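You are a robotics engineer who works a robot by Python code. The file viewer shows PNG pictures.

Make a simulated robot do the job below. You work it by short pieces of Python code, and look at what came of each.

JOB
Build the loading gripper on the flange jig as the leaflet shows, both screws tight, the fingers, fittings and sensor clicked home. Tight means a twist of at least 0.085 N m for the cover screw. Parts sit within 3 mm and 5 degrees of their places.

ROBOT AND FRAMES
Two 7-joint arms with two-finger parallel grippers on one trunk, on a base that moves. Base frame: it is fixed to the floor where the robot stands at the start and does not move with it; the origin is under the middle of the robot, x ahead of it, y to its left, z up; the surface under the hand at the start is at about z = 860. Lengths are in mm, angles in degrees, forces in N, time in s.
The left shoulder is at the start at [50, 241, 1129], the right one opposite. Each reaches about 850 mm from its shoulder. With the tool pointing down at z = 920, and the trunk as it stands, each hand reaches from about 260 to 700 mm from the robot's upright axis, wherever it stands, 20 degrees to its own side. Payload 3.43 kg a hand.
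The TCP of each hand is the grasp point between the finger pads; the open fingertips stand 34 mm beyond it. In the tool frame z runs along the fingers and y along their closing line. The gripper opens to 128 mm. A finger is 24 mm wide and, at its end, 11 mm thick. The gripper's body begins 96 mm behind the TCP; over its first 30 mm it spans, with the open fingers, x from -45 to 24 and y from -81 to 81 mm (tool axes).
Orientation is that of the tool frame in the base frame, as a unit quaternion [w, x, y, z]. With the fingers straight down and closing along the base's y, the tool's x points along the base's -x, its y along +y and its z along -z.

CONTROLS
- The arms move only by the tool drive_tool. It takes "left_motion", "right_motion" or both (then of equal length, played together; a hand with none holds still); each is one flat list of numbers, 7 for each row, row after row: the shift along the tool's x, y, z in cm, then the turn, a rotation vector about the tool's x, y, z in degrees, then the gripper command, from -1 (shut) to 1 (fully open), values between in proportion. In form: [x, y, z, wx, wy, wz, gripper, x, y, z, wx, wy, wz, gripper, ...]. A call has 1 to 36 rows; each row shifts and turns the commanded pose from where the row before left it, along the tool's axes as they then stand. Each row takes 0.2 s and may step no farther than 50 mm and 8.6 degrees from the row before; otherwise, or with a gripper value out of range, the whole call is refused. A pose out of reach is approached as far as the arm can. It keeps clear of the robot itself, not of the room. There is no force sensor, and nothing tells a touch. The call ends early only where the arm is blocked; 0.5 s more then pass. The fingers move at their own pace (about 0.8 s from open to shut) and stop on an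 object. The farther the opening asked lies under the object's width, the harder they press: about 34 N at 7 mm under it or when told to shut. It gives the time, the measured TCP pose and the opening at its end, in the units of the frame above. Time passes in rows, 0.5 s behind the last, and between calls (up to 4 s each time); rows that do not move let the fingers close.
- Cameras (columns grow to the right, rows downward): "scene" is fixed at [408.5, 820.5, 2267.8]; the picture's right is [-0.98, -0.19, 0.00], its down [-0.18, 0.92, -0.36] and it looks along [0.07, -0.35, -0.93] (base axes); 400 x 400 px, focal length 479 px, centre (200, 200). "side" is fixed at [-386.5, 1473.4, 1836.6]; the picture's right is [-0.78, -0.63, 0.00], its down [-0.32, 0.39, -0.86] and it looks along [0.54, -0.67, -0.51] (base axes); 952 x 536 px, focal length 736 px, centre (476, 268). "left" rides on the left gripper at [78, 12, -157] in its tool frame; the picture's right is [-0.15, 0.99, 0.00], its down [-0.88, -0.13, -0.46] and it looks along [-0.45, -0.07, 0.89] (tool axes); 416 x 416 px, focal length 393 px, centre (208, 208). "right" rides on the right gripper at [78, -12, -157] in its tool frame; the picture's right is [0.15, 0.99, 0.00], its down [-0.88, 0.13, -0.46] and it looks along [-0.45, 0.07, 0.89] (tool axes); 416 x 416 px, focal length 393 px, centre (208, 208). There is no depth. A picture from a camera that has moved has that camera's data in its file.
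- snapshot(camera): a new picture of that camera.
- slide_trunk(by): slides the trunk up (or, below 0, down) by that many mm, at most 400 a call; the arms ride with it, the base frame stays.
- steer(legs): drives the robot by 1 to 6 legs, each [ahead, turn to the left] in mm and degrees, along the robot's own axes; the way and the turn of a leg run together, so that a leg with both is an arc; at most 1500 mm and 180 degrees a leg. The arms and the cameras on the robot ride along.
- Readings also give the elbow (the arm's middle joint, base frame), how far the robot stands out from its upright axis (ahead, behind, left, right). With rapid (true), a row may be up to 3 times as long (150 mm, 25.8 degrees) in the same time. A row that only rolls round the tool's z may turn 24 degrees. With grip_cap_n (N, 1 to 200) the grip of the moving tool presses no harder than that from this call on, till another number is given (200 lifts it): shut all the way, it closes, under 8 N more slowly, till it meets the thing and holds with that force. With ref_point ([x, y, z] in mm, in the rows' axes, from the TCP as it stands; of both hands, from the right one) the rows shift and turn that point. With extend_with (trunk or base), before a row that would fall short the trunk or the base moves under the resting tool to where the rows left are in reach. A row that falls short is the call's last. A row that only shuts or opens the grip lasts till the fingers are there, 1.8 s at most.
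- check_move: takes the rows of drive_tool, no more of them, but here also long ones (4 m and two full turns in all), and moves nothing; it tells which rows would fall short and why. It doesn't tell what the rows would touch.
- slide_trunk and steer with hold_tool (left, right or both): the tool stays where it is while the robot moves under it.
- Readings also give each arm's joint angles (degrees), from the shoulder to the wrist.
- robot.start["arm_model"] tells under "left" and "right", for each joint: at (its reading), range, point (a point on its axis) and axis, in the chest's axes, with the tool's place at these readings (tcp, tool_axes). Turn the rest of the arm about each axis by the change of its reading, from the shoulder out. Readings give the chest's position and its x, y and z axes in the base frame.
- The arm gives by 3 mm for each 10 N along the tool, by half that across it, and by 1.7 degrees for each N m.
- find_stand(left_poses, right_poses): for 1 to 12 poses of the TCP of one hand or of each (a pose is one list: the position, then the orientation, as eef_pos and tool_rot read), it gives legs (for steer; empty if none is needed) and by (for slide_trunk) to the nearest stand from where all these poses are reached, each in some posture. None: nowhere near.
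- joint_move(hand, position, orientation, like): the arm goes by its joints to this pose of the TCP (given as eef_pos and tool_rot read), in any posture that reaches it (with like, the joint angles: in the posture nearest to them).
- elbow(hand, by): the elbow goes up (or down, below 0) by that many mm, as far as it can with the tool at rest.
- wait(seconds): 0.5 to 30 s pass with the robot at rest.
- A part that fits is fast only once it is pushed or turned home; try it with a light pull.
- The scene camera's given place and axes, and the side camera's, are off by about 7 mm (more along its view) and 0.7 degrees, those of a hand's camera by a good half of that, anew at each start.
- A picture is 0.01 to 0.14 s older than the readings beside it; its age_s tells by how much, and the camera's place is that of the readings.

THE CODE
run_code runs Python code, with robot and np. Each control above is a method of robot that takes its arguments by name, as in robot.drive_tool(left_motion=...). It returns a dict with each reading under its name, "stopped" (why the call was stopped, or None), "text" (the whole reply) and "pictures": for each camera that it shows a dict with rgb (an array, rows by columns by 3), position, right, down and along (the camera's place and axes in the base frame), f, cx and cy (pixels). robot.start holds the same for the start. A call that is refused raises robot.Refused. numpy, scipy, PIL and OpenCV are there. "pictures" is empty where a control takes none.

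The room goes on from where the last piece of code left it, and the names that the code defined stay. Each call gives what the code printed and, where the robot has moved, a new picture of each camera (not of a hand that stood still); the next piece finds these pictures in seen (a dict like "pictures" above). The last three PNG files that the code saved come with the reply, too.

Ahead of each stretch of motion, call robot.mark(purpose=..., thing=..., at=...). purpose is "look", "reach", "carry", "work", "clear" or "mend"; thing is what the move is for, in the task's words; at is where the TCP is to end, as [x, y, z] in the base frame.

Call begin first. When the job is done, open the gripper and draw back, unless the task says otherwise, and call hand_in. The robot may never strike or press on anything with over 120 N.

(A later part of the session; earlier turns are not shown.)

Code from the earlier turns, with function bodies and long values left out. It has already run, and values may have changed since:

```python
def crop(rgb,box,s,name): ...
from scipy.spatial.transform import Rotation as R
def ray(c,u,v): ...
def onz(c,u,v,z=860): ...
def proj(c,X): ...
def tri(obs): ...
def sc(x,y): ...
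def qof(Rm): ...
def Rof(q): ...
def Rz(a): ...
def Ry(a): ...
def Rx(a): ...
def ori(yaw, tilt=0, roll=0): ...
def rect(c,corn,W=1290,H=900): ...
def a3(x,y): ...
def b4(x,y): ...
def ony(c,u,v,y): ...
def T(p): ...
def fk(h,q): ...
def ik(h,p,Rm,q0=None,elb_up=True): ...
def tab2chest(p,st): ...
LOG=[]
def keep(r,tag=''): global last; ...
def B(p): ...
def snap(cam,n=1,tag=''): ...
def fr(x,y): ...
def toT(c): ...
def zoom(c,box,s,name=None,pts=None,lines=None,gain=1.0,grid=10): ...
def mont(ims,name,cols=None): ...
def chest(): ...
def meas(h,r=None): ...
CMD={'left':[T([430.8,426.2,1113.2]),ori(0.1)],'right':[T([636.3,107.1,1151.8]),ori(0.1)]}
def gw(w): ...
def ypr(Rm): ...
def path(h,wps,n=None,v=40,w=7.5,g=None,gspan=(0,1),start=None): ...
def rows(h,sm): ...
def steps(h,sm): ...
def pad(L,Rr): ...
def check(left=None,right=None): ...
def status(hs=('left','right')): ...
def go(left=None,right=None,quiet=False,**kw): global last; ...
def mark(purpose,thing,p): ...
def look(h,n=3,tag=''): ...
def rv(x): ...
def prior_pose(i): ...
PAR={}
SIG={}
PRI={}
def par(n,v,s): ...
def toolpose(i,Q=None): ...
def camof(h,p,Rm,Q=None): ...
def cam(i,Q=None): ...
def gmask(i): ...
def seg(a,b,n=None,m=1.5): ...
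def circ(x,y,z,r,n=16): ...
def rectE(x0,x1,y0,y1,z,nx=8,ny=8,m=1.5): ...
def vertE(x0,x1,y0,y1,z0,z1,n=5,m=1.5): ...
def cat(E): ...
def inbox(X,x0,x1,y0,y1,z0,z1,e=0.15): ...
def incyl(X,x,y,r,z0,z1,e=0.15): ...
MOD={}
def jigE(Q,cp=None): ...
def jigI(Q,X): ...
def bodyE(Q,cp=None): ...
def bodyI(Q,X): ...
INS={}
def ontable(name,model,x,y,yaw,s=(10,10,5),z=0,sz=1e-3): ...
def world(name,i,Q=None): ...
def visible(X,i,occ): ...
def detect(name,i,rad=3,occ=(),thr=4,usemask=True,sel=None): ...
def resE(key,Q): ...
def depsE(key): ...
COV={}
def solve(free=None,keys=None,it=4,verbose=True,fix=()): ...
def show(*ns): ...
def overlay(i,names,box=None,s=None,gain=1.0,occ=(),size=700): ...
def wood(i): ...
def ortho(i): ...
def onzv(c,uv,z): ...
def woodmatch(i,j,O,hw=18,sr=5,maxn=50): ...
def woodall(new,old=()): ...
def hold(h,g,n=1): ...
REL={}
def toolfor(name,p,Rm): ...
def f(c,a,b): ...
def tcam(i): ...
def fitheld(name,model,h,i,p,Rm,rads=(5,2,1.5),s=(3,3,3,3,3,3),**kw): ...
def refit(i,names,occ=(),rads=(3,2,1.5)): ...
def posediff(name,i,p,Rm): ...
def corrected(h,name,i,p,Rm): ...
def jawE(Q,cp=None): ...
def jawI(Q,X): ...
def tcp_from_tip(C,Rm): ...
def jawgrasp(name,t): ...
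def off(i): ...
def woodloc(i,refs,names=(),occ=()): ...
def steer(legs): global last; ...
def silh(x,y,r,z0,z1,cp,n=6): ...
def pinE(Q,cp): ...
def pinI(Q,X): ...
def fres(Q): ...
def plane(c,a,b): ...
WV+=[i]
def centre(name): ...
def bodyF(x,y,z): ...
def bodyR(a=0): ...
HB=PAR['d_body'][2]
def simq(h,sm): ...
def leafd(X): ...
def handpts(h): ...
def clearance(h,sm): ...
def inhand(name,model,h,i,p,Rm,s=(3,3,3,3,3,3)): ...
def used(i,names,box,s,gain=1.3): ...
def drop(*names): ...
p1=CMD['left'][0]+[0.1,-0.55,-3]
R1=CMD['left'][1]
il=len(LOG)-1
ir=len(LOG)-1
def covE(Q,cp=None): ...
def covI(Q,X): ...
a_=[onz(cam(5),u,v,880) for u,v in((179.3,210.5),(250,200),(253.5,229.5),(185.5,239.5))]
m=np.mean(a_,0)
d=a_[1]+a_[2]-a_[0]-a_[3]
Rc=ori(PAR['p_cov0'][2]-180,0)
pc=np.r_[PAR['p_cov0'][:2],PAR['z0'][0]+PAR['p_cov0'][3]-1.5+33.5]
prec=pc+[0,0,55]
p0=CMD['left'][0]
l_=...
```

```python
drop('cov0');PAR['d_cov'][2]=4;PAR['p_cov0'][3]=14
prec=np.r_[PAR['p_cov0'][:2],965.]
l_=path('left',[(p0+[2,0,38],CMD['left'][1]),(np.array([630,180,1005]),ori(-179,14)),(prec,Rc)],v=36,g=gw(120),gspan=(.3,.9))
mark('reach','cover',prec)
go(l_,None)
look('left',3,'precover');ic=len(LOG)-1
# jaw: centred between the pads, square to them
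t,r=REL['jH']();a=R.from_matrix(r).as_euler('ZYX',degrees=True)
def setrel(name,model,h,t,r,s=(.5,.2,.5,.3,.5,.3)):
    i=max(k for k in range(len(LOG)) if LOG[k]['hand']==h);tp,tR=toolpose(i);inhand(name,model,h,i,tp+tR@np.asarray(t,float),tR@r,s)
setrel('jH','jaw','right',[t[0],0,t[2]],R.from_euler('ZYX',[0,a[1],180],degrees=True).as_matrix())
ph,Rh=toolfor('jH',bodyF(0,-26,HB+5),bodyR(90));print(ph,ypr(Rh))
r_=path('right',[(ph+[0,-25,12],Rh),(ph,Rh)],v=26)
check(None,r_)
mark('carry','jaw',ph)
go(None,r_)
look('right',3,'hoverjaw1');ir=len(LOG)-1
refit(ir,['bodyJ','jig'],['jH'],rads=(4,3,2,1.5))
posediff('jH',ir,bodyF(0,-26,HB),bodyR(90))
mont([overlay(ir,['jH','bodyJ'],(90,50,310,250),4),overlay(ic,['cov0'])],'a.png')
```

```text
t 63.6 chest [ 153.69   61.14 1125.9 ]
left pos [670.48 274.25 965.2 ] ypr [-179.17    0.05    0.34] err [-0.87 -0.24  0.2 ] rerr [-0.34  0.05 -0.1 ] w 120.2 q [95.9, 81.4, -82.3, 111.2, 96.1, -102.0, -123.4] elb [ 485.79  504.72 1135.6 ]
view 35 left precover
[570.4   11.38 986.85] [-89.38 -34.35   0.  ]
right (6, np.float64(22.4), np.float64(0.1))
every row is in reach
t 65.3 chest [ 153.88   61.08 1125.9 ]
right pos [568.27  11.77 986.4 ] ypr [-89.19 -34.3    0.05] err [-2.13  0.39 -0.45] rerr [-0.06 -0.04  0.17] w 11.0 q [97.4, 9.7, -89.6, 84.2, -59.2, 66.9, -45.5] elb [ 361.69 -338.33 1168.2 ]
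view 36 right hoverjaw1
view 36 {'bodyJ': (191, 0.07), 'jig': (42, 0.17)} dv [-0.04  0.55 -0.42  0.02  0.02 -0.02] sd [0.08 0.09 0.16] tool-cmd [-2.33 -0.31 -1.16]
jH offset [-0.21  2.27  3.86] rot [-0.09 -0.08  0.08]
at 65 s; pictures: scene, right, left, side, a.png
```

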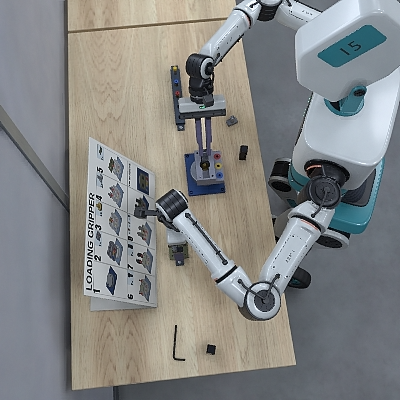

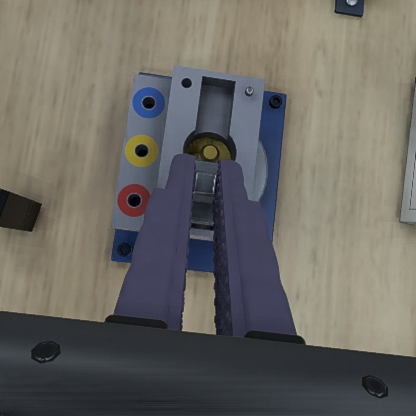

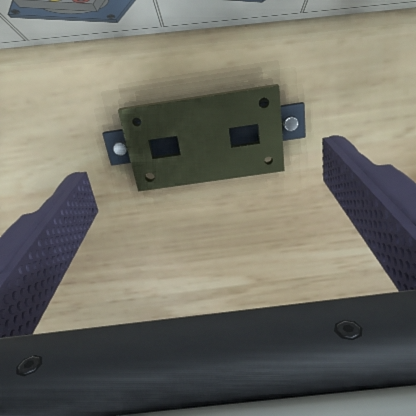

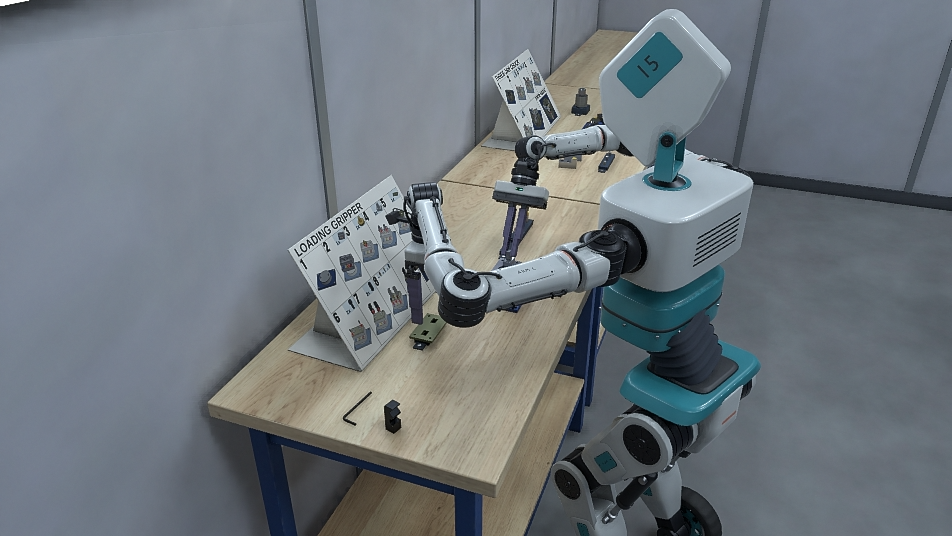

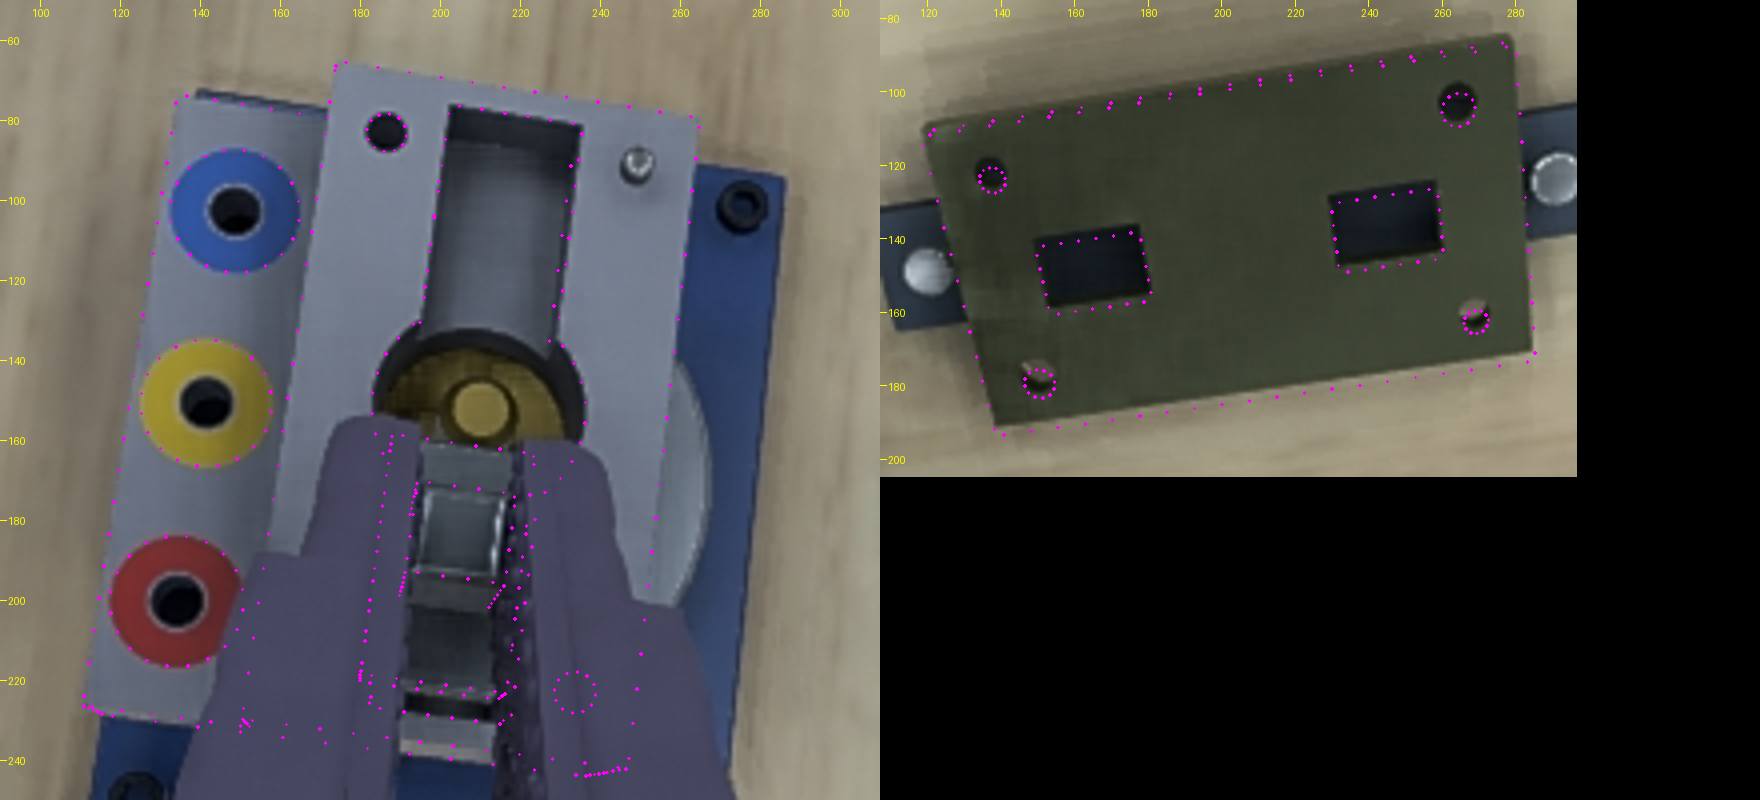

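```python
def servo(h,name,i,p,Rm,refs=('bodyJ','jig'),n=2,tag='servo',via=None):
    p1,R1=corrected(h,name,i,p,Rm)
    s=path(h,([] if via is None else [(p1+via,R1)])+[(p1,R1)],n=n)
    go(*( (s,None) if h=='left' else (None,s)))
    look(h,3,tag);j=len(LOG)-1
    refit(j,list(refs),[name],rads=(4,3,2,1.5));return j
mark('carry','jaw',ph-[0,0,16])
ir=servo('right','jH',ir,bodyF(0,-26,HB+1.2),bodyR(90))
a,b=posediff('jH',ir,bodyF(0,-26,HB),bodyR(90))
```

```text
t 65.9 chest [ 153.88   61.08 1125.9 ]
right pos [570.52  11.6  984.7 ] ypr [-89.37 -34.46   0.02] err [-2.2  -0.08  0.5 ] rerr [ 0.18 -0.11  0.09] w 11.0 q [97.1, 9.3, -89.7, 83.3, -59.2, 67.0, -45.9] elb [ 362.19 -338.06 1164.4 ]
view 37 right servo
view 37 {'bodyJ': (195, 0.08), 'jig': (40, 0.2)} dv [ 0.28 -0.22 -0.17  0.03  0.01 -0.01] sd [0.08 0.09 0.15] tool-cmd [-1.88 -0.51 -0.41]
jH offset [-0.12 -0.46  1.97] rot [-0.02 -0.11  0.  ]
at 66 s; pictures: scene, side
```

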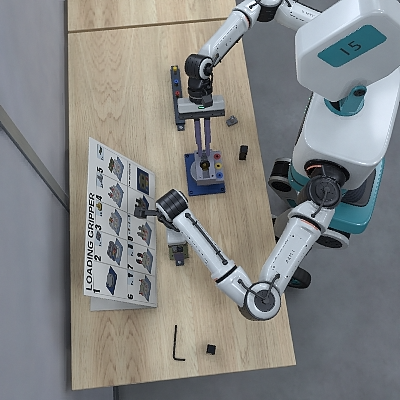

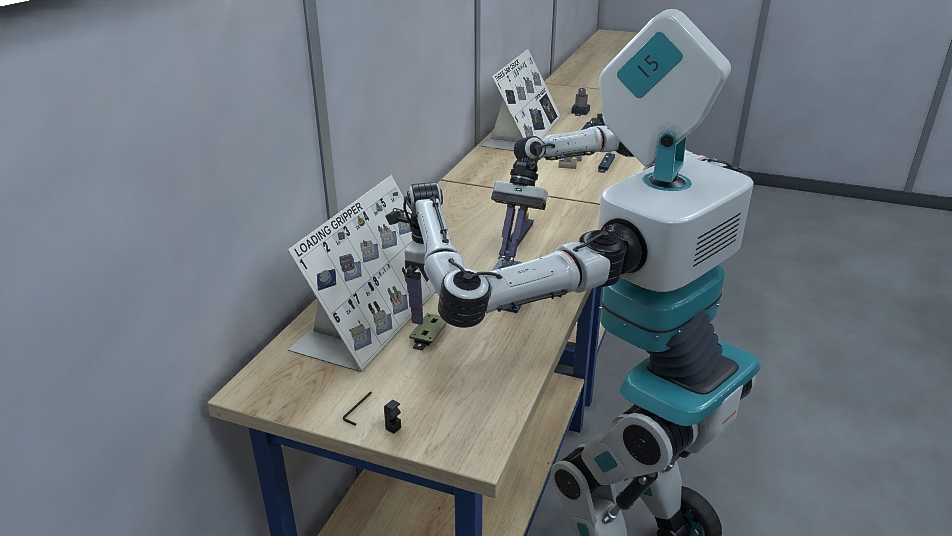

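```python
ir=servo('right','jH',ir,bodyF(0.05,-26,HB-4),bodyR(90),n=4,via=[0,0,4.8])
a,b=posediff('jH',ir,bodyF(0,-26,HB),bodyR(90))
overlay(ir,['jH','bodyJ'],(130,110,280,260),5).save('a.png')
```

```text
t 67.2 chest [ 153.88   61.08 1125.9 ]
right pos [570.11  11.62 977.4 ] ypr [-89.37 -34.46   0.02] err [-2.22 -0.27 -0.86] rerr [ 0.29 -0.12  0.09] w 11.0 q [96.5, 9.5, -90.1, 83.8, -59.7, 66.4, -46.1] elb [ 357.78 -336.4  1162.2 ]
view 38 right servo
view 38 {'bodyJ': (200, 0.08), 'jig': (42, 0.18)} dv [ 0.68  0.71  0.23  0.03  0.03 -0.01] sd [0.07 0.08 0.15] tool-cmd [-1.92 -0.55 -0.96]
jH offset [ 0.1  -0.06 -4.5 ] rot [-0.06 -0.15 -0.  ]
at 67 s; pictures: scene, right, side, a.png
```

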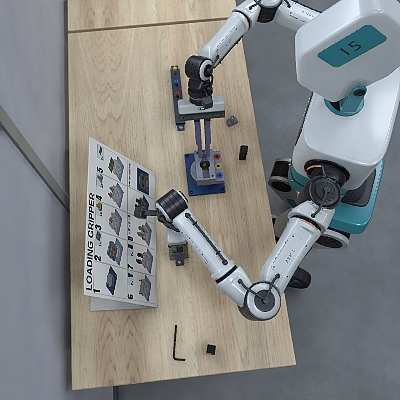

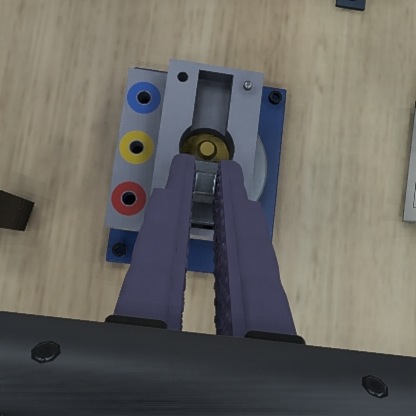

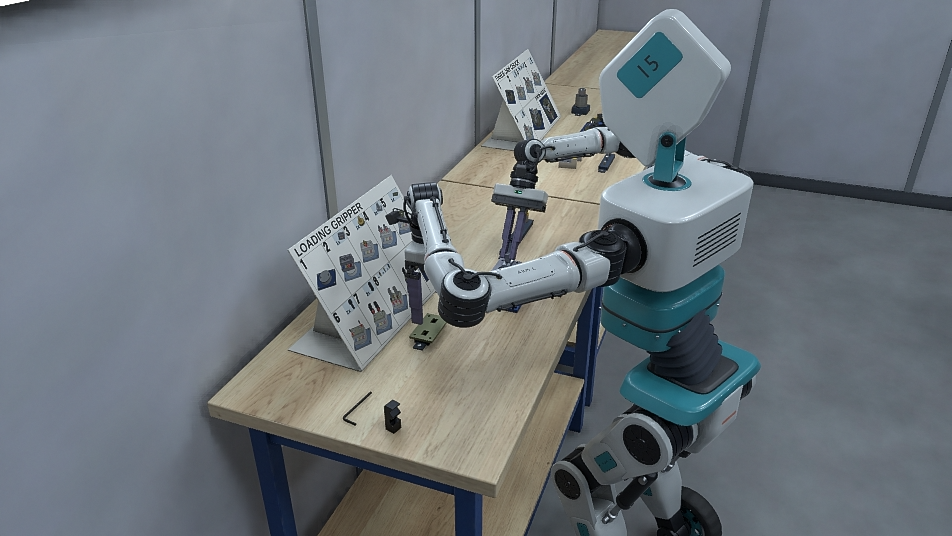

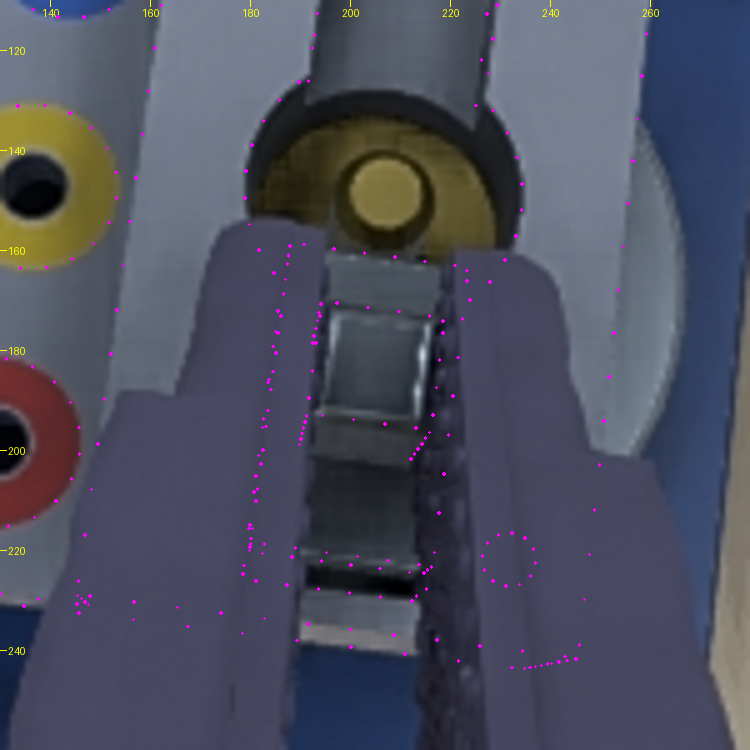

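```python
p1=CMD['right'][0]-[0,0,7.9];R1=CMD['right'][1]
go(None,path('right',[(p1,R1)],n=3))
mark('clear','jaw',p1)
go(None,hold('right',gw(26),1))
look('right',3,'jaw1 set');ir=len(LOG)-1
def onbody(name,model,x,y,z,a,s=(1,2,2),sz=2):
    p=bodyF(x,y,z);ontable(name,model,p[0],p[1],PAR['p_bodyJ'][2]+a,s=s,z=p[2]-PAR['z0'][0],sz=sz)
def inbody(name):
    p,Rm=INS[name][1](PAR,0);p0,Rb_=INS['bodyJ'][1](PAR,0);print(name,'in body',Rb_.T@(p-p0),'yaw',round(PAR['p_'+name][2]-PAR['p_bodyJ'][2],2),'sd',COV.get('p_'+name))
onbody('jawR','jaw',0,-26,HB-11.8,90)
refit(ir,['bodyJ','jig'],['jawR'])
for rad in (3,2,1.5):
    detect('jawR',ir,rad,occ=['bodyJ']);solve(['p_jawR'],verbose=False)
inbody('jawR')
overlay(ir,['jawR','bodyJ'],(130,110,280,260),5).save('a.png')
```

```text
t 68.1 chest [ 153.76   61.01 1125.9 ]
right pos [570.59  11.48 971.3 ] ypr [-89.28 -34.56  -0.03] err [-1.74 -0.42  0.94] rerr [ 0.4  -0.08  0.2 ] w 11.0 q [95.9, 9.5, -90.4, 83.9, -60.2, 65.8, -46.2] elb [ 357.8  -335.99 1157.8 ]
t 68.8 chest [ 153.79   61.11 1125.9 ]
right pos [570.88  12.43 970.5 ] ypr [-89.55 -33.93   0.05] err [-1.45  0.54  0.14] rerr [-0.23 -0.15 -0.11] w 26.0 q [96.1, 9.2, -90.7, 83.8, -60.4, 66.0, -46.0] elb [ 364.18 -338.05 1159.1 ]
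view 39 right jaw1 set
view 39 {'bodyJ': (220, 0.09), 'jig': (39, 0.21)} dv [-0.68 -0.51 -0.01  0.04 -0.   -0.  ] sd [0.06 0.07 0.14] tool-cmd [-1.85 -0.85 -0.81]
jawR in body [ -0.07 -26.67  30.19] yaw 89.24 sd [0.06 0.14 0.27 0.78]
at 69 s; pictures: scene, right, side, a.png
```

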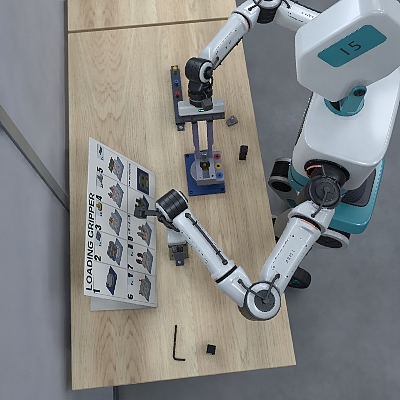

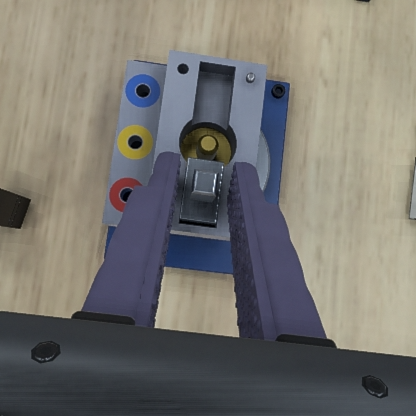

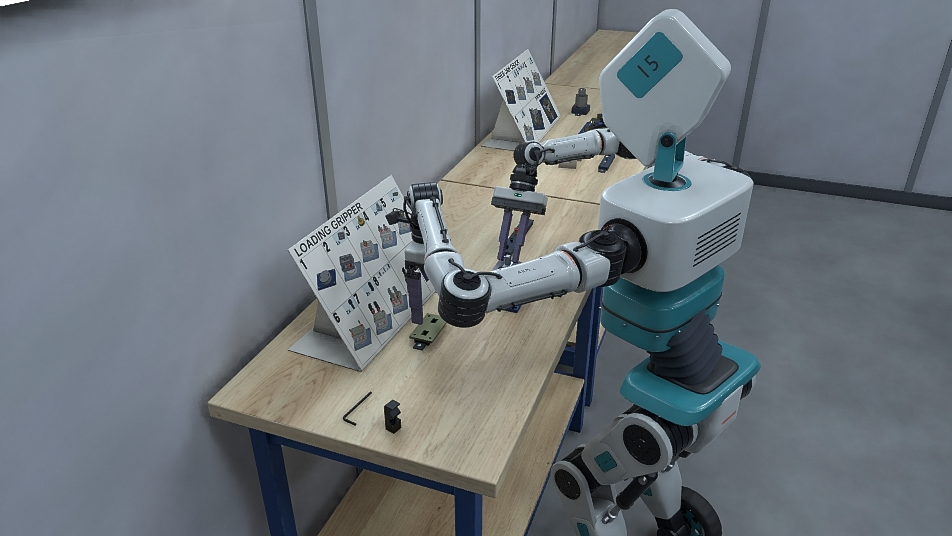

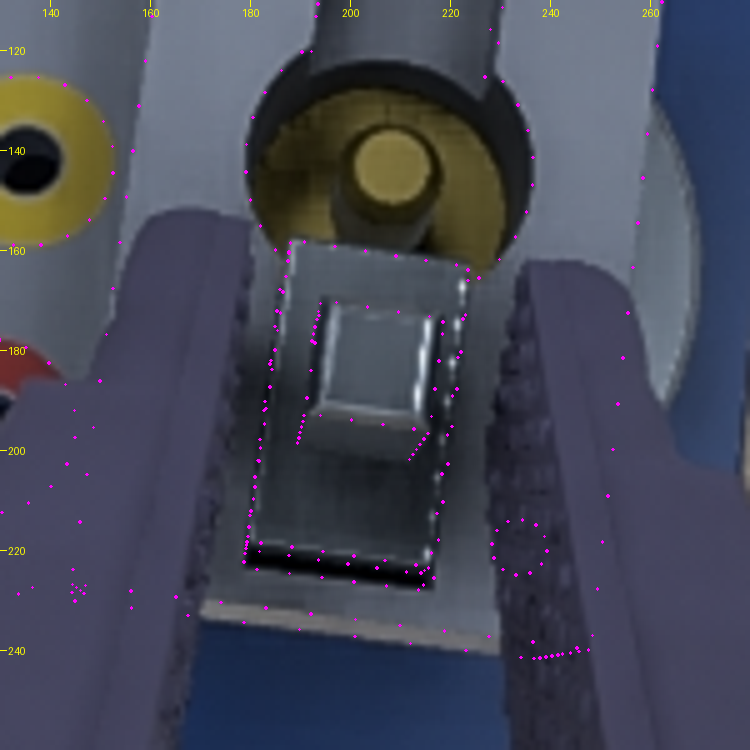

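```python
TIP=33.5
Rj=ori(PAR['p_jaw2'][2]-180,0);pj=np.r_[PAR['p_jaw2'][:2],PAR['z0'][0]+19.5+TIP]
pre=pj+[0,0,32];p0=CMD['right'][0]
r_=path('right',[(p0+[0,-14,32],CMD['right'][1]),(np.array([505,-85,995]),ori(-130,-14)),(pre,Rj)],v=36,g=gw(36))
check(None,r_+path('right',[(pj,Rj)],start=(pre,Rj),n=3))
mark('reach','jaw',pre)
go(None,r_)
look('right',3,'prejaw2');i=len(LOG)-1
woodloc(i,[0,12,23,1])
for rad in (4,2,1.5):
    detect('jaw2',i,rad);solve(['v%d'%i,'p_jaw2'],verbose=False)
show('p_jaw2');print(off(i))
overlay(i,['jaw2'],(150,70,270,200),6).save('a.png')
```

```text
right (17, np.float64(19.2), np.float64(6.8))
every row is in reach
t 72.2 chest [ 153.79   61.11 1125.6 ]
right pos [ 460.99 -126.4   942.6 ] ypr [-159.8     0.18   -0.18] err [-2.34 -2.36 -1.84] rerr [0.11 0.23 0.33] w 35.2 q [121.6, 18.0, -112.4, 112.3, -64.9, 69.4, 38.5] elb [ 298.41 -360.6  1275.5 ]
view 40 right prejaw2
view 40 [3, 3, 0, 0] dv [ 0.99  0.8  -0.06  0.02 -0.02  0.  ] sd [0.14 0.18 0.31] tool-cmd [-2.07 -1.94 -1.15]
p_jaw2 [ 463.36 -124.02   19.7     0.  ] +- [0.06 0.05 0.2  0.  ]
[-2.12 -2.05 -1.24]
at 72 s; pictures: scene, right, side, a.png
```

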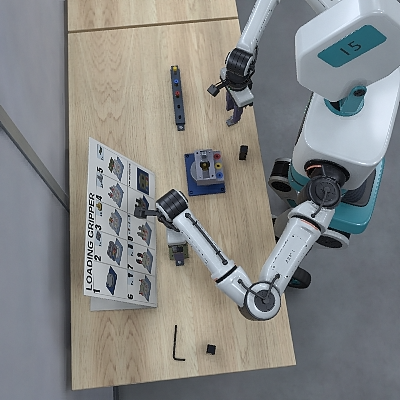

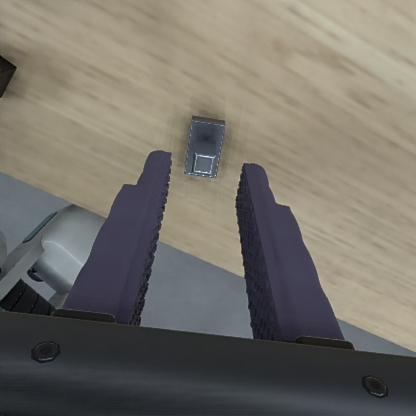

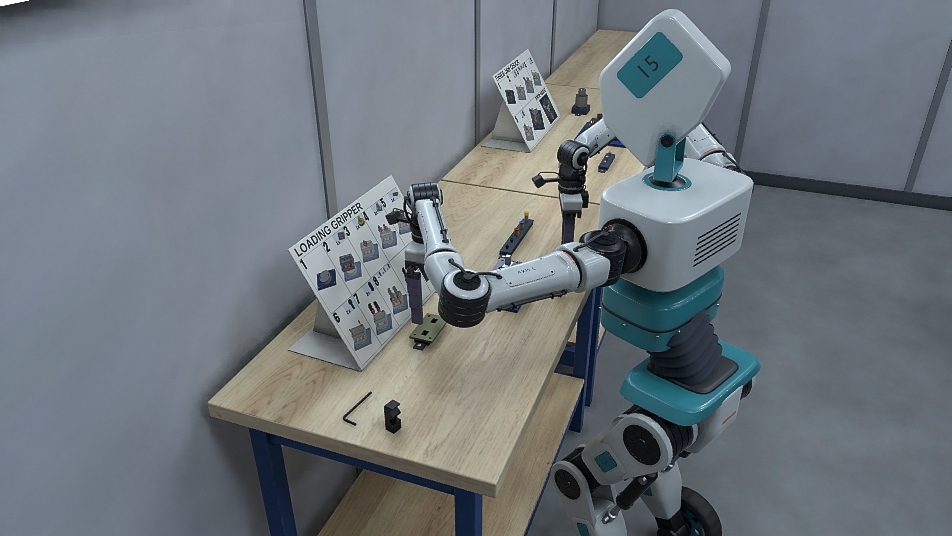

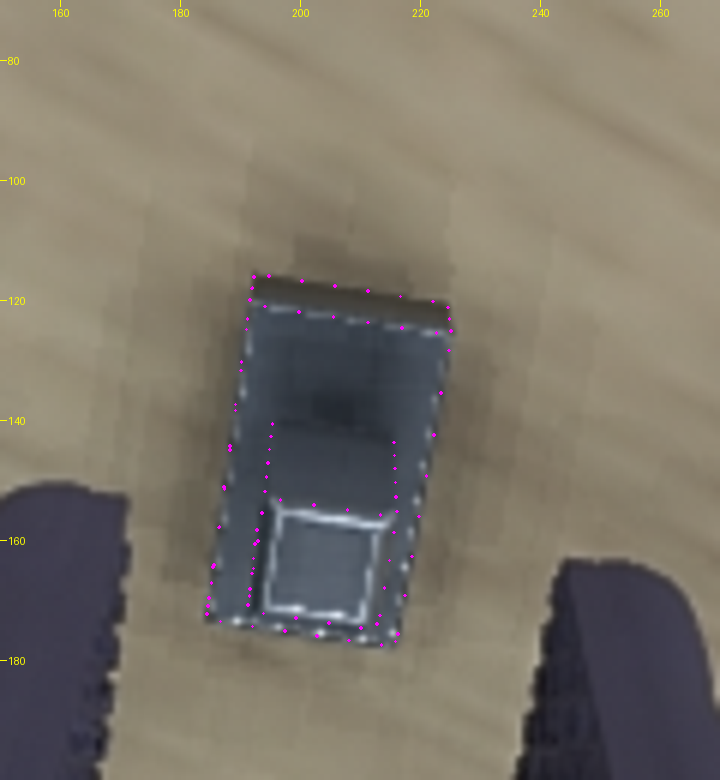

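```python
def rebase(h,d):
    d=np.array(d,float);CMD[h][0]=CMD[h][0]+d
    for c in LOG:
        if c['hand']==h and 'cmd' in c: c['cmd']=(c['cmd'][0]+d,c['cmd'][1])
rebase('right',[-2,-1.2,-1]);rebase('left',[-1.1,-0.8,0.3])
Rj=ori(PAR['p_jaw2'][2]-180-.2,0);pj=np.r_[PAR['p_jaw2'][:2],PAR['z0'][0]+19.5+TIP]-off(40)
mark('reach','jaw',pj)
go(None,path('right',[(pj,Rj)],n=4,g=gw(28))+[(pj,Rj,-1)]*2)
look('right',3,'gripjaw2');i=len(LOG)-1
woodloc(i,[40,0,12,23])
inhand('jH2','jaw','right',i,*INS['jaw2'][1](PAR,i));t,r=REL['jH2']();a=R.from_matrix(r).as_euler('ZYX',degrees=True);print(t,a)
setrel('jH2','jaw','right',[t[0],0,t[2]],R.from_euler('ZYX',[0,a[1],180],degrees=True).as_matrix())
im1=overlay(i,['jH2'],(150,110,270,240),5)
assert 9<last['right_grip_width']<13
ph,Rh=toolfor('jH2',bodyF(0,26,HB+5),bodyR(90));print(ph,ypr(Rh))
r_=path('right',[(pj+[3,3,50],Rz(4)@Rj),(np.array([520,-30,1022]),ori(-122,0)),(ph+[-4,-6,25],Rz(-3)@Rh),(ph,Rh)],v=32)
check(None,r_)
print([np.round(p-[0,0,53]).tolist() for p,_,_ in r_])
im1.save('a.png')
```

```text
t 74.0 chest [ 153.79   61.11 1125.6 ]
right pos [ 464.7  -123.15  912.3 ] ypr [-160.17    0.18   -0.18] err [ 1.22  0.03 -0.38] rerr [0.11 0.23 0.33] w 11.1 q [118.4, 16.2, -114.8, 112.0, -68.6, 66.3, 40.3] elb [ 311.5  -352.68 1263.1 ]
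view 41 right gripjaw2
view 41 [7, 5, 7, 5] dv [ 0.24 -0.13  0.17  0.01 -0.   -0.01] sd [0.09 0.11 0.18] tool-cmd [ 0.83 -0.1  -0.41]
[-0.99  0.55 52.84] [  0.23   0.17 179.81]
[569.66  79.81 989.13] [-89.38   0.17  -0.  ]
right (13, np.float64(32.1), np.float64(7.1))
right hand would fall short: row 11, 12 (row 11: the arm would meet the robot's body; short by 24.0 mm and 7.0 degrees; no clear posture reaches the last pose from here; it does with the tool turned by [14.0, 5.0, 0.0] degrees about the base axes; with extend_with the robot looks for a place from which the rows are in reach)
[[464.0, -123.0, 874.0], [465.0, -121.0, 901.0], [469.0, -116.0, 921.0], [478.0, -103.0, 938.0], [491.0, -82.0, 953.0], [504.0, -59.0, 964.0], [517.0, -35.0, 969.0], [529.0, -11.0, 969.0], [541.0, 18.0, 968.0], [553.0, 47.0, 966.0], [563.0, 69.0, 963.0], [568.0, 78.0, 951.0], [570.0, 80.0, 936.0]]
at 74 s; pictures: scene, right, side, a.png
```

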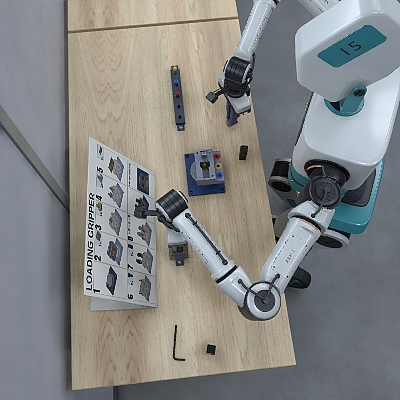

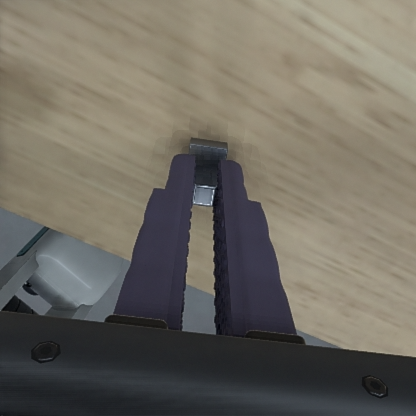

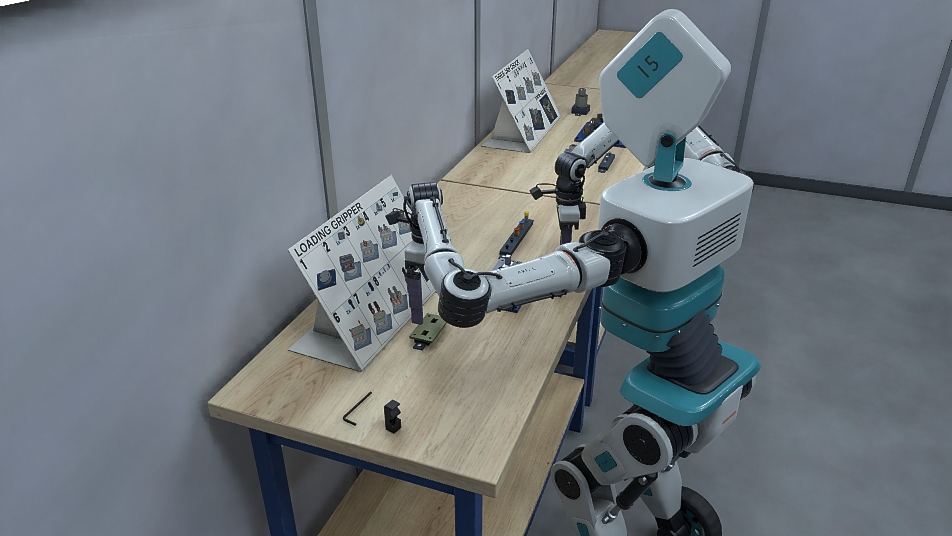

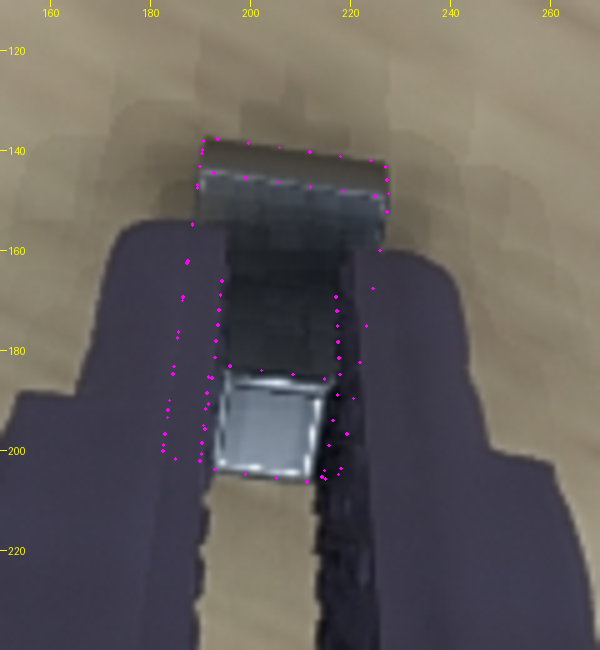

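```python
ic=35;WV+=[35];woodall([35],WV)
solve(['v35'],verbose=False)
PRI['d_cov'][2]=4;SIG['d_cov'][2]=.3
for rad in (3,2,1.3):
    for k in (2,3,5,35): detect('cov0',k,rad)
    solve(['p_cov0','d_cov','v35'],verbose=False)
show('p_cov0','d_cov','v35');print(off(35))
mont([overlay(35,['cov0'],(110,75,300,200),5,gain=1.6),overlay(5,['cov0'],(160,180,275,255),7,gain=1.3)],'a.png',1)
Rc=ori(PAR['p_cov0'][2]-180,0);pc=np.r_[PAR['p_cov0'][:2],PAR['z0'][0]+PAR['p_cov0'][3]-1.5+33.5]
l_=path('left',[(pc,Rc)],n=5)
check(l_,r_)
ph2,Rh2=toolfor('jH2',bodyF(0,26,HB+5),bodyR(-90))
r2=path('right',[(pj+[3,3,50],Rz(-4)@Rj),(np.array([520,-30,1022]),ori(-215,0)),(ph2+[-4,-6,25],Rz(3)@Rh2),(ph2,Rh2)],v=32,w=7.8)
check(None,r2)
```

```text
p_cov0 [671.42 274.47   0.92  12.89] +- [0.05 0.05 0.05 0.2 ]
d_cov [28.12 50.14  4.85 26.01  6.47  9.33 19.03 40.06  3.    2.49] +- [0.05 0.06 0.2  0.06 0.06 0.06 0.06 0.06 0.06 0.06]
v35 [-1.13 -0.07  0.36 -0.01  0.05 -0.02] +- [0.12 0.1  0.18 0.05 0.05 0.03]
[-1.1   0.93  0.09]
left (13, np.float64(17.4), np.float64(0.0))
right (13, np.float64(32.1), np.float64(7.1))
right hand would fall short: row 11, 12 (row 11: the arm would meet the robot's body; short by 24.0 mm and 7.0 degrees; no clear posture reaches the last pose from here; it does with the tool turned by [14.0, 5.0, 0.0] degrees about the base axes; with extend_with the robot looks for a place from which the rows are in reach)
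right (18, np.float64(26.7), np.float64(7.3))
right hand would fall short: row 15, 16, 17 (row 15: the arm would meet the robot's body; short by 8.0 mm and 4.0 degrees; no clear posture reaches the last pose from here; it does with the tool turned by [5.0, -14.0, 0.0] degrees about the base axes; with extend_with the robot looks for a place from which the rows are in reach)
at 74 s; pictures: scene, side, a.png
```

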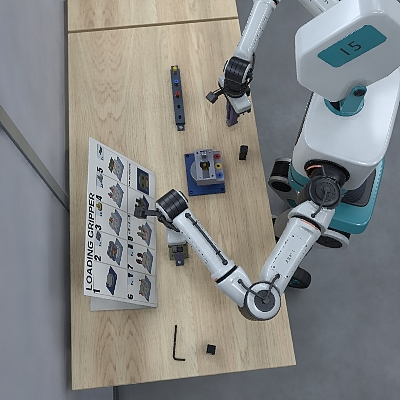

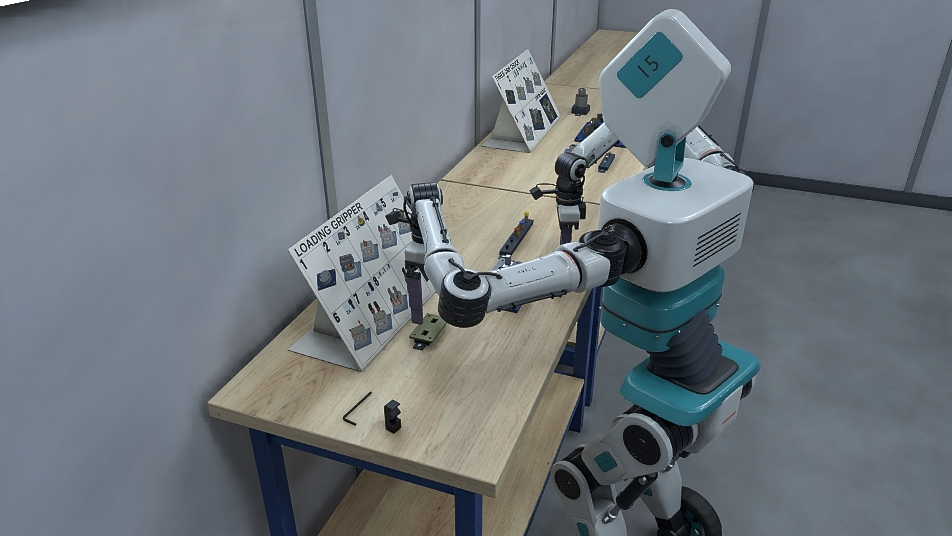

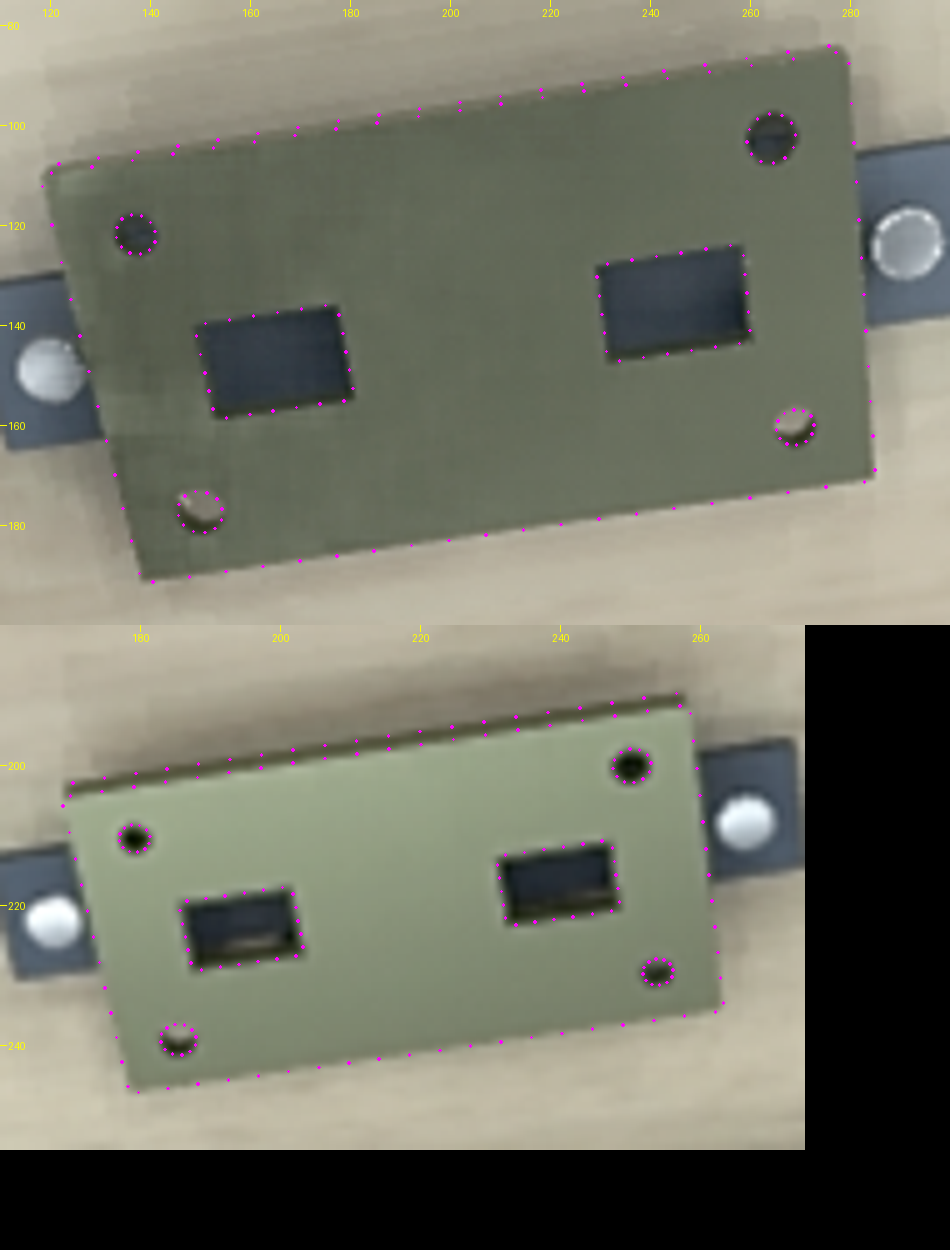

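```python
up=np.array([490,-118,1020.])
mark('carry','jaw',ph)
go(None,path('right',[(pj+[2,1,45],Rz(8)@Rj),(up,ori(-122,0))],v=30))
assert 9<last['right_grip_width']<13
def steer(legs,hold_tool=None):
    global last
    c0,R0c=chest();r=robot.steer(legs=legs,**({'hold_tool':hold_tool} if hold_tool else {}));last=r;c1,R1c=chest()
    a=np.degrees(np.arctan2(R1c[1,0],R1c[0,0])-np.arctan2(R0c[1,0],R0c[0,0]))
    for h in CMD:
        if h!=hold_tool: CMD[h]=[T(c1)+Rz(a)@(CMD[h][0]-T(c0)),Rz(a)@CMD[h][1]]
    print(r['stopped'],'turned',a,'chest',T(c1));status();return r
steer([[0,25]],'left')
r_=path('right',[(ph+[-6,-6,22],Rh),(ph,Rh)],v=26)
check(None,r_+path('right',[(ph-[0,0,18],Rh)],start=(ph,Rh),n=2))
```

```text
t 76.1 chest [ 153.79   61.11 1125.7 ]
right pos [ 491.55 -117.76 1020.6 ] ypr [-121.79    0.23    0.11] err [1.55 0.24 0.6 ] rerr [-0.25  0.03  0.21] w 11.1 q [121.4, 16.3, -101.0, 100.7, -60.7, 83.8, -3.4] elb [ 303.1  -350.74 1281.5 ]
None turned 25.139261377953083 chest [ 152.24   62.21 1125.6 ]
left pos [668.76 274.78 965.1 ] ypr [-178.81    0.15    0.21] err [-1.49  1.08 -0.2 ] rerr [-0.21  0.15  0.25] w 120.2 q [97.2, 38.7, -87.0, 85.9, 95.3, -97.9, -131.2] elb [ 453.72  480.54 1159.4 ]
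right pos [ 533.71   42.72 1020.7 ] ypr [-96.61  -0.01  -0.16] err [ 1.02 -0.17  0.8 ] rerr [0.03 0.16 0.25] w 11.1 q [121.8, 16.6, -101.4, 100.8, -60.2, 83.3, -4.1] elb [ 464.57 -249.11 1279.5 ]
right (7, np.float64(18.2), np.float64(3.3))
every row is in reach
at 81 s; pictures: scene, right, side
```

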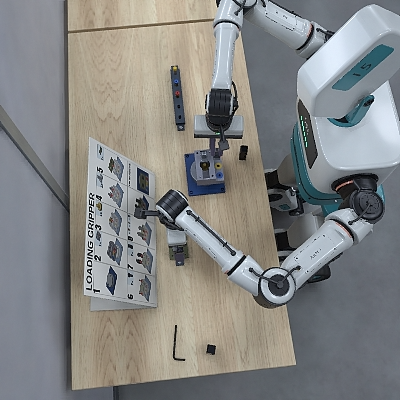

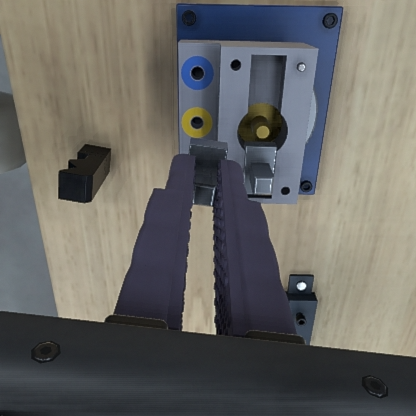

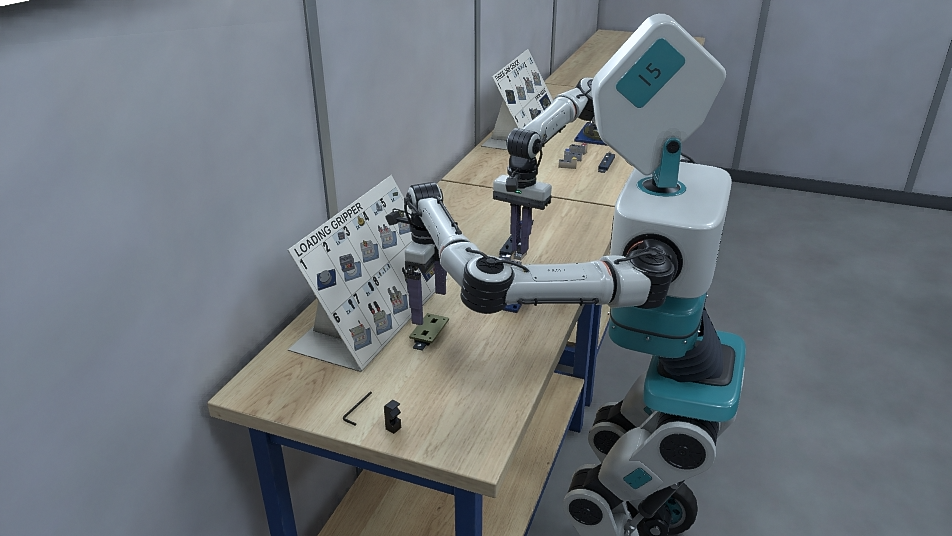

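```python
look('right',3,'afterturn');i=len(LOG)-1;refit(i,['bodyJ','jig'],['jH2','jawR'],rads=(4,3,2,1.5))
ph,Rh=corrected('right','jH2',i,bodyF(0,26,HB+3),bodyR(90))
mark('carry','jaw',ph)
go(None,path('right',[(ph+[-3,-3,20],Rh),(ph,Rh)],v=24))
look('right',3,'hoverjaw2');ir=len(LOG)-1
refit(ir,['bodyJ','jig'],['jH2','jawR'],rads=(4,3,2,1.5))
posediff('jH2',ir,bodyF(0,26,HB),bodyR(90))
overlay(ir,['jH2','bodyJ'],(90,70,310,270),4).save('a.png')
```

```text
view 42 right afterturn
view 42 {'bodyJ': (217, 0.1), 'jig': (71, 0.21)} dv [ 0.38 -0.03 -0.02 -0.05  0.01 -0.07] sd [0.09 0.1  0.16] tool-cmd [ 1.68 -0.22  0.78]
t 82.2 chest [ 152.27   62.3  1125.6 ]
right pos [570.84  81.04 986.4 ] ypr [-89.27   0.14  -0.19] err [2.87 1.23 0.06] rerr [0.1  0.33 0.49] w 11.1 q [115.6, 8.3, -102.7, 89.6, -64.3, 82.5, -13.8] elb [ 484.06 -204.15 1257.2 ]
view 43 right hoverjaw2
view 43 {'bodyJ': (174, 0.11), 'jig': (52, 0.37)} dv [ 0.44 -0.15  0.67 -0.01  0.01 -0.  ] sd [0.07 0.09 0.14] tool-cmd [2.26 0.83 0.93]
jH2 offset [ 0.81 -0.44  3.15] rot [0.14 0.02 0.05]
at 82 s; pictures: scene, right, side, a.png
```

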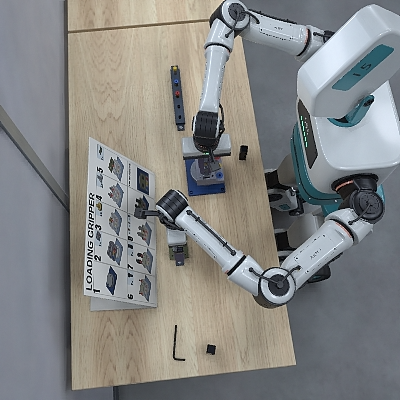

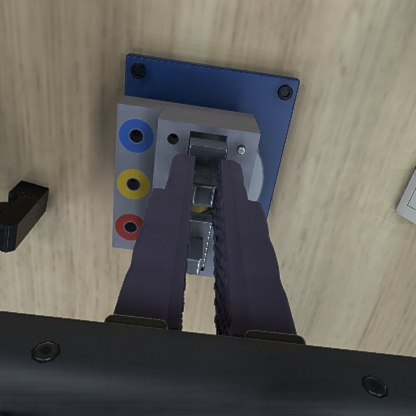

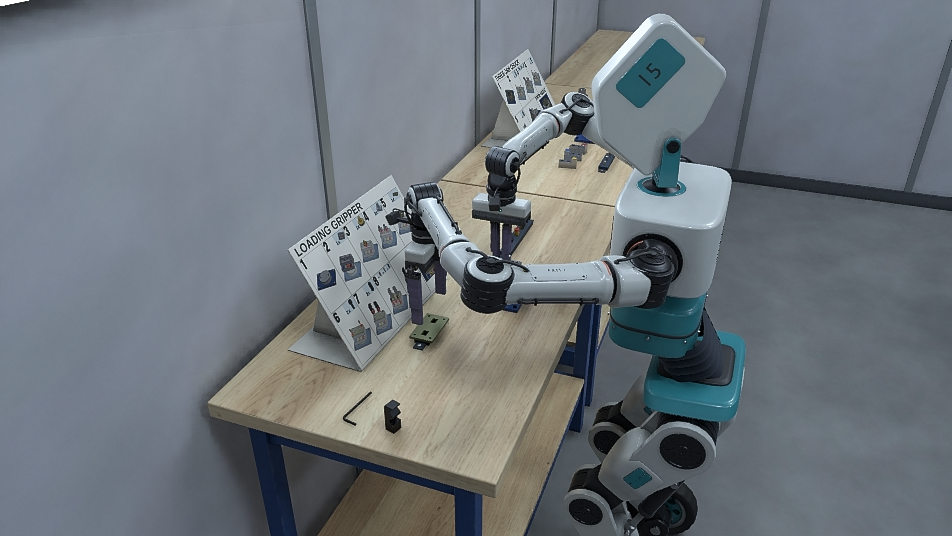

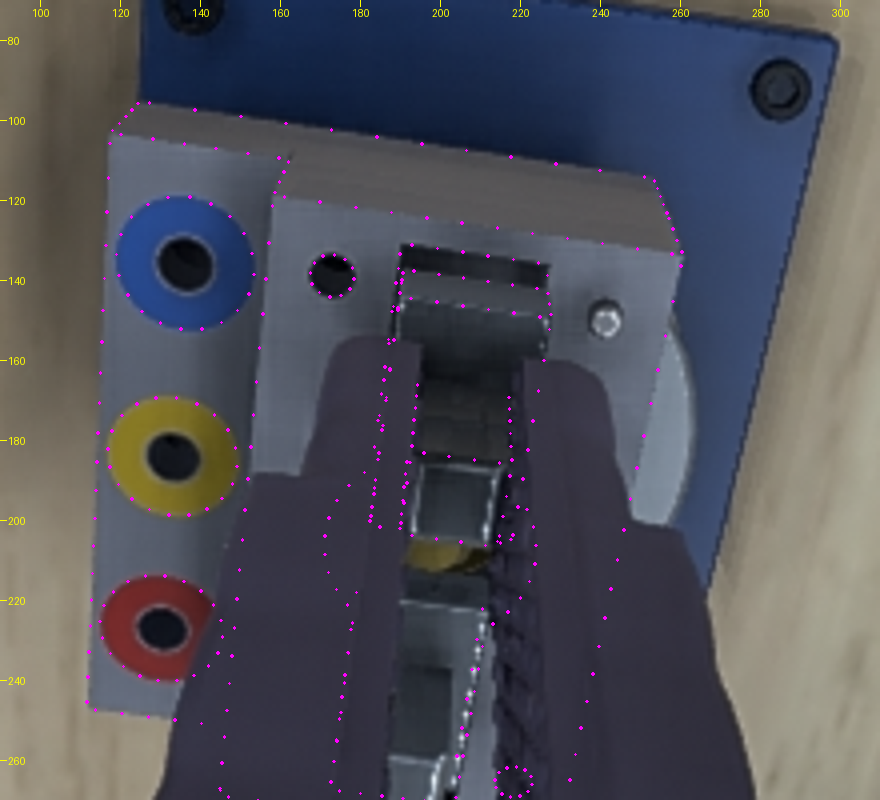

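```python
ir=servo('right','jH2',ir,bodyF(0,26,HB-4),bodyR(90),n=4,via=[0,0,5.2])
a,b=posediff('jH2',ir,bodyF(0,26,HB),bodyR(90))
dz=a[2]-bodyF(0,26,HB)[2]
if dz<-2.8:
    p1=CMD['right'][0]-[0,0,11.8+dz+0.6];R1=CMD['right'][1]
    go(None,path('right',[(p1,R1)],n=3))
    mark('clear','jaw',p1)
    go(None,hold('right',gw(26),1))
    look('right',3,'jaw2 set');ir=len(LOG)-1
    onbody('jawL','jaw',0,26,HB-11.8,90,sz=.3)
    refit(ir,['bodyJ','jig'],['jawR','jawL'])
    for rad in (3,2,1.5):
        detect('jawL',ir,rad,occ=['bodyJ']);solve(['p_jawL'],verbose=False)
    inbody('jawL')
overlay(ir,['jawL' if 'jawL' in INS else 'jH2','jawR','bodyJ'],(130,110,280,290),5).save('a.png')
```

```text
t 83.2 chest [ 152.24   62.21 1125.6 ]
right pos [569.33  80.56 980.5 ] ypr [-89.34   0.14  -0.19] err [1.93 1.58 1.31] rerr [0.08 0.48 0.47] w 11.1 q [115.0, 8.6, -103.2, 90.4, -65.0, 81.7, -13.4] elb [ 486.25 -205.55 1249.7 ]
view 44 right servo
view 44 {'bodyJ': (175, 0.1), 'jig': (51, 0.32)} dv [ 0.01  0.03  0.25  0.01 -0.02 -0.  ] sd [0.07 0.08 0.13] tool-cmd [2.16 0.24 0.54]
jH2 offset [-0.62  0.24 -4.4 ] rot [ 0.14  0.05 -0.03]
t 84.0 chest [ 152.14   62.24 1125.6 ]
right pos [569.08  79.39 973.5 ] ypr [-89.34   0.2   -0.28] err [1.68 0.41 2.31] rerr [0.01 0.57 0.47] w 11.1 q [114.4, 8.6, -103.7, 90.8, -65.6, 81.0, -13.1] elb [ 486.83 -202.27 1247.6 ]
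t 84.8 chest [ 152.14   62.24 1125.6 ]
right pos [569.46  79.27 972.5 ] ypr [-89.43   0.3    0.36] err [2.06 0.29 1.31] rerr [-0.08 -0.07  0.38] w 25.9 q [114.5, 8.6, -103.8, 91.3, -66.1, 80.6, -12.6] elb [ 487.84 -208.23 1247.3 ]
view 45 right jaw2 set
view 45 {'bodyJ': (185, 0.13), 'jig': (45, 0.37)} dv [-0.03 -0.22 -0.25  0.01 -0.05 -0.05] sd [0.06 0.08 0.13] tool-cmd [1.72 0.02 0.35]
jawL in body [-0.19 25.63 29.88] yaw 90.19 sd [0.04 0.12 0.23 0.28]
at 85 s; pictures: scene, right, side, a.png
```

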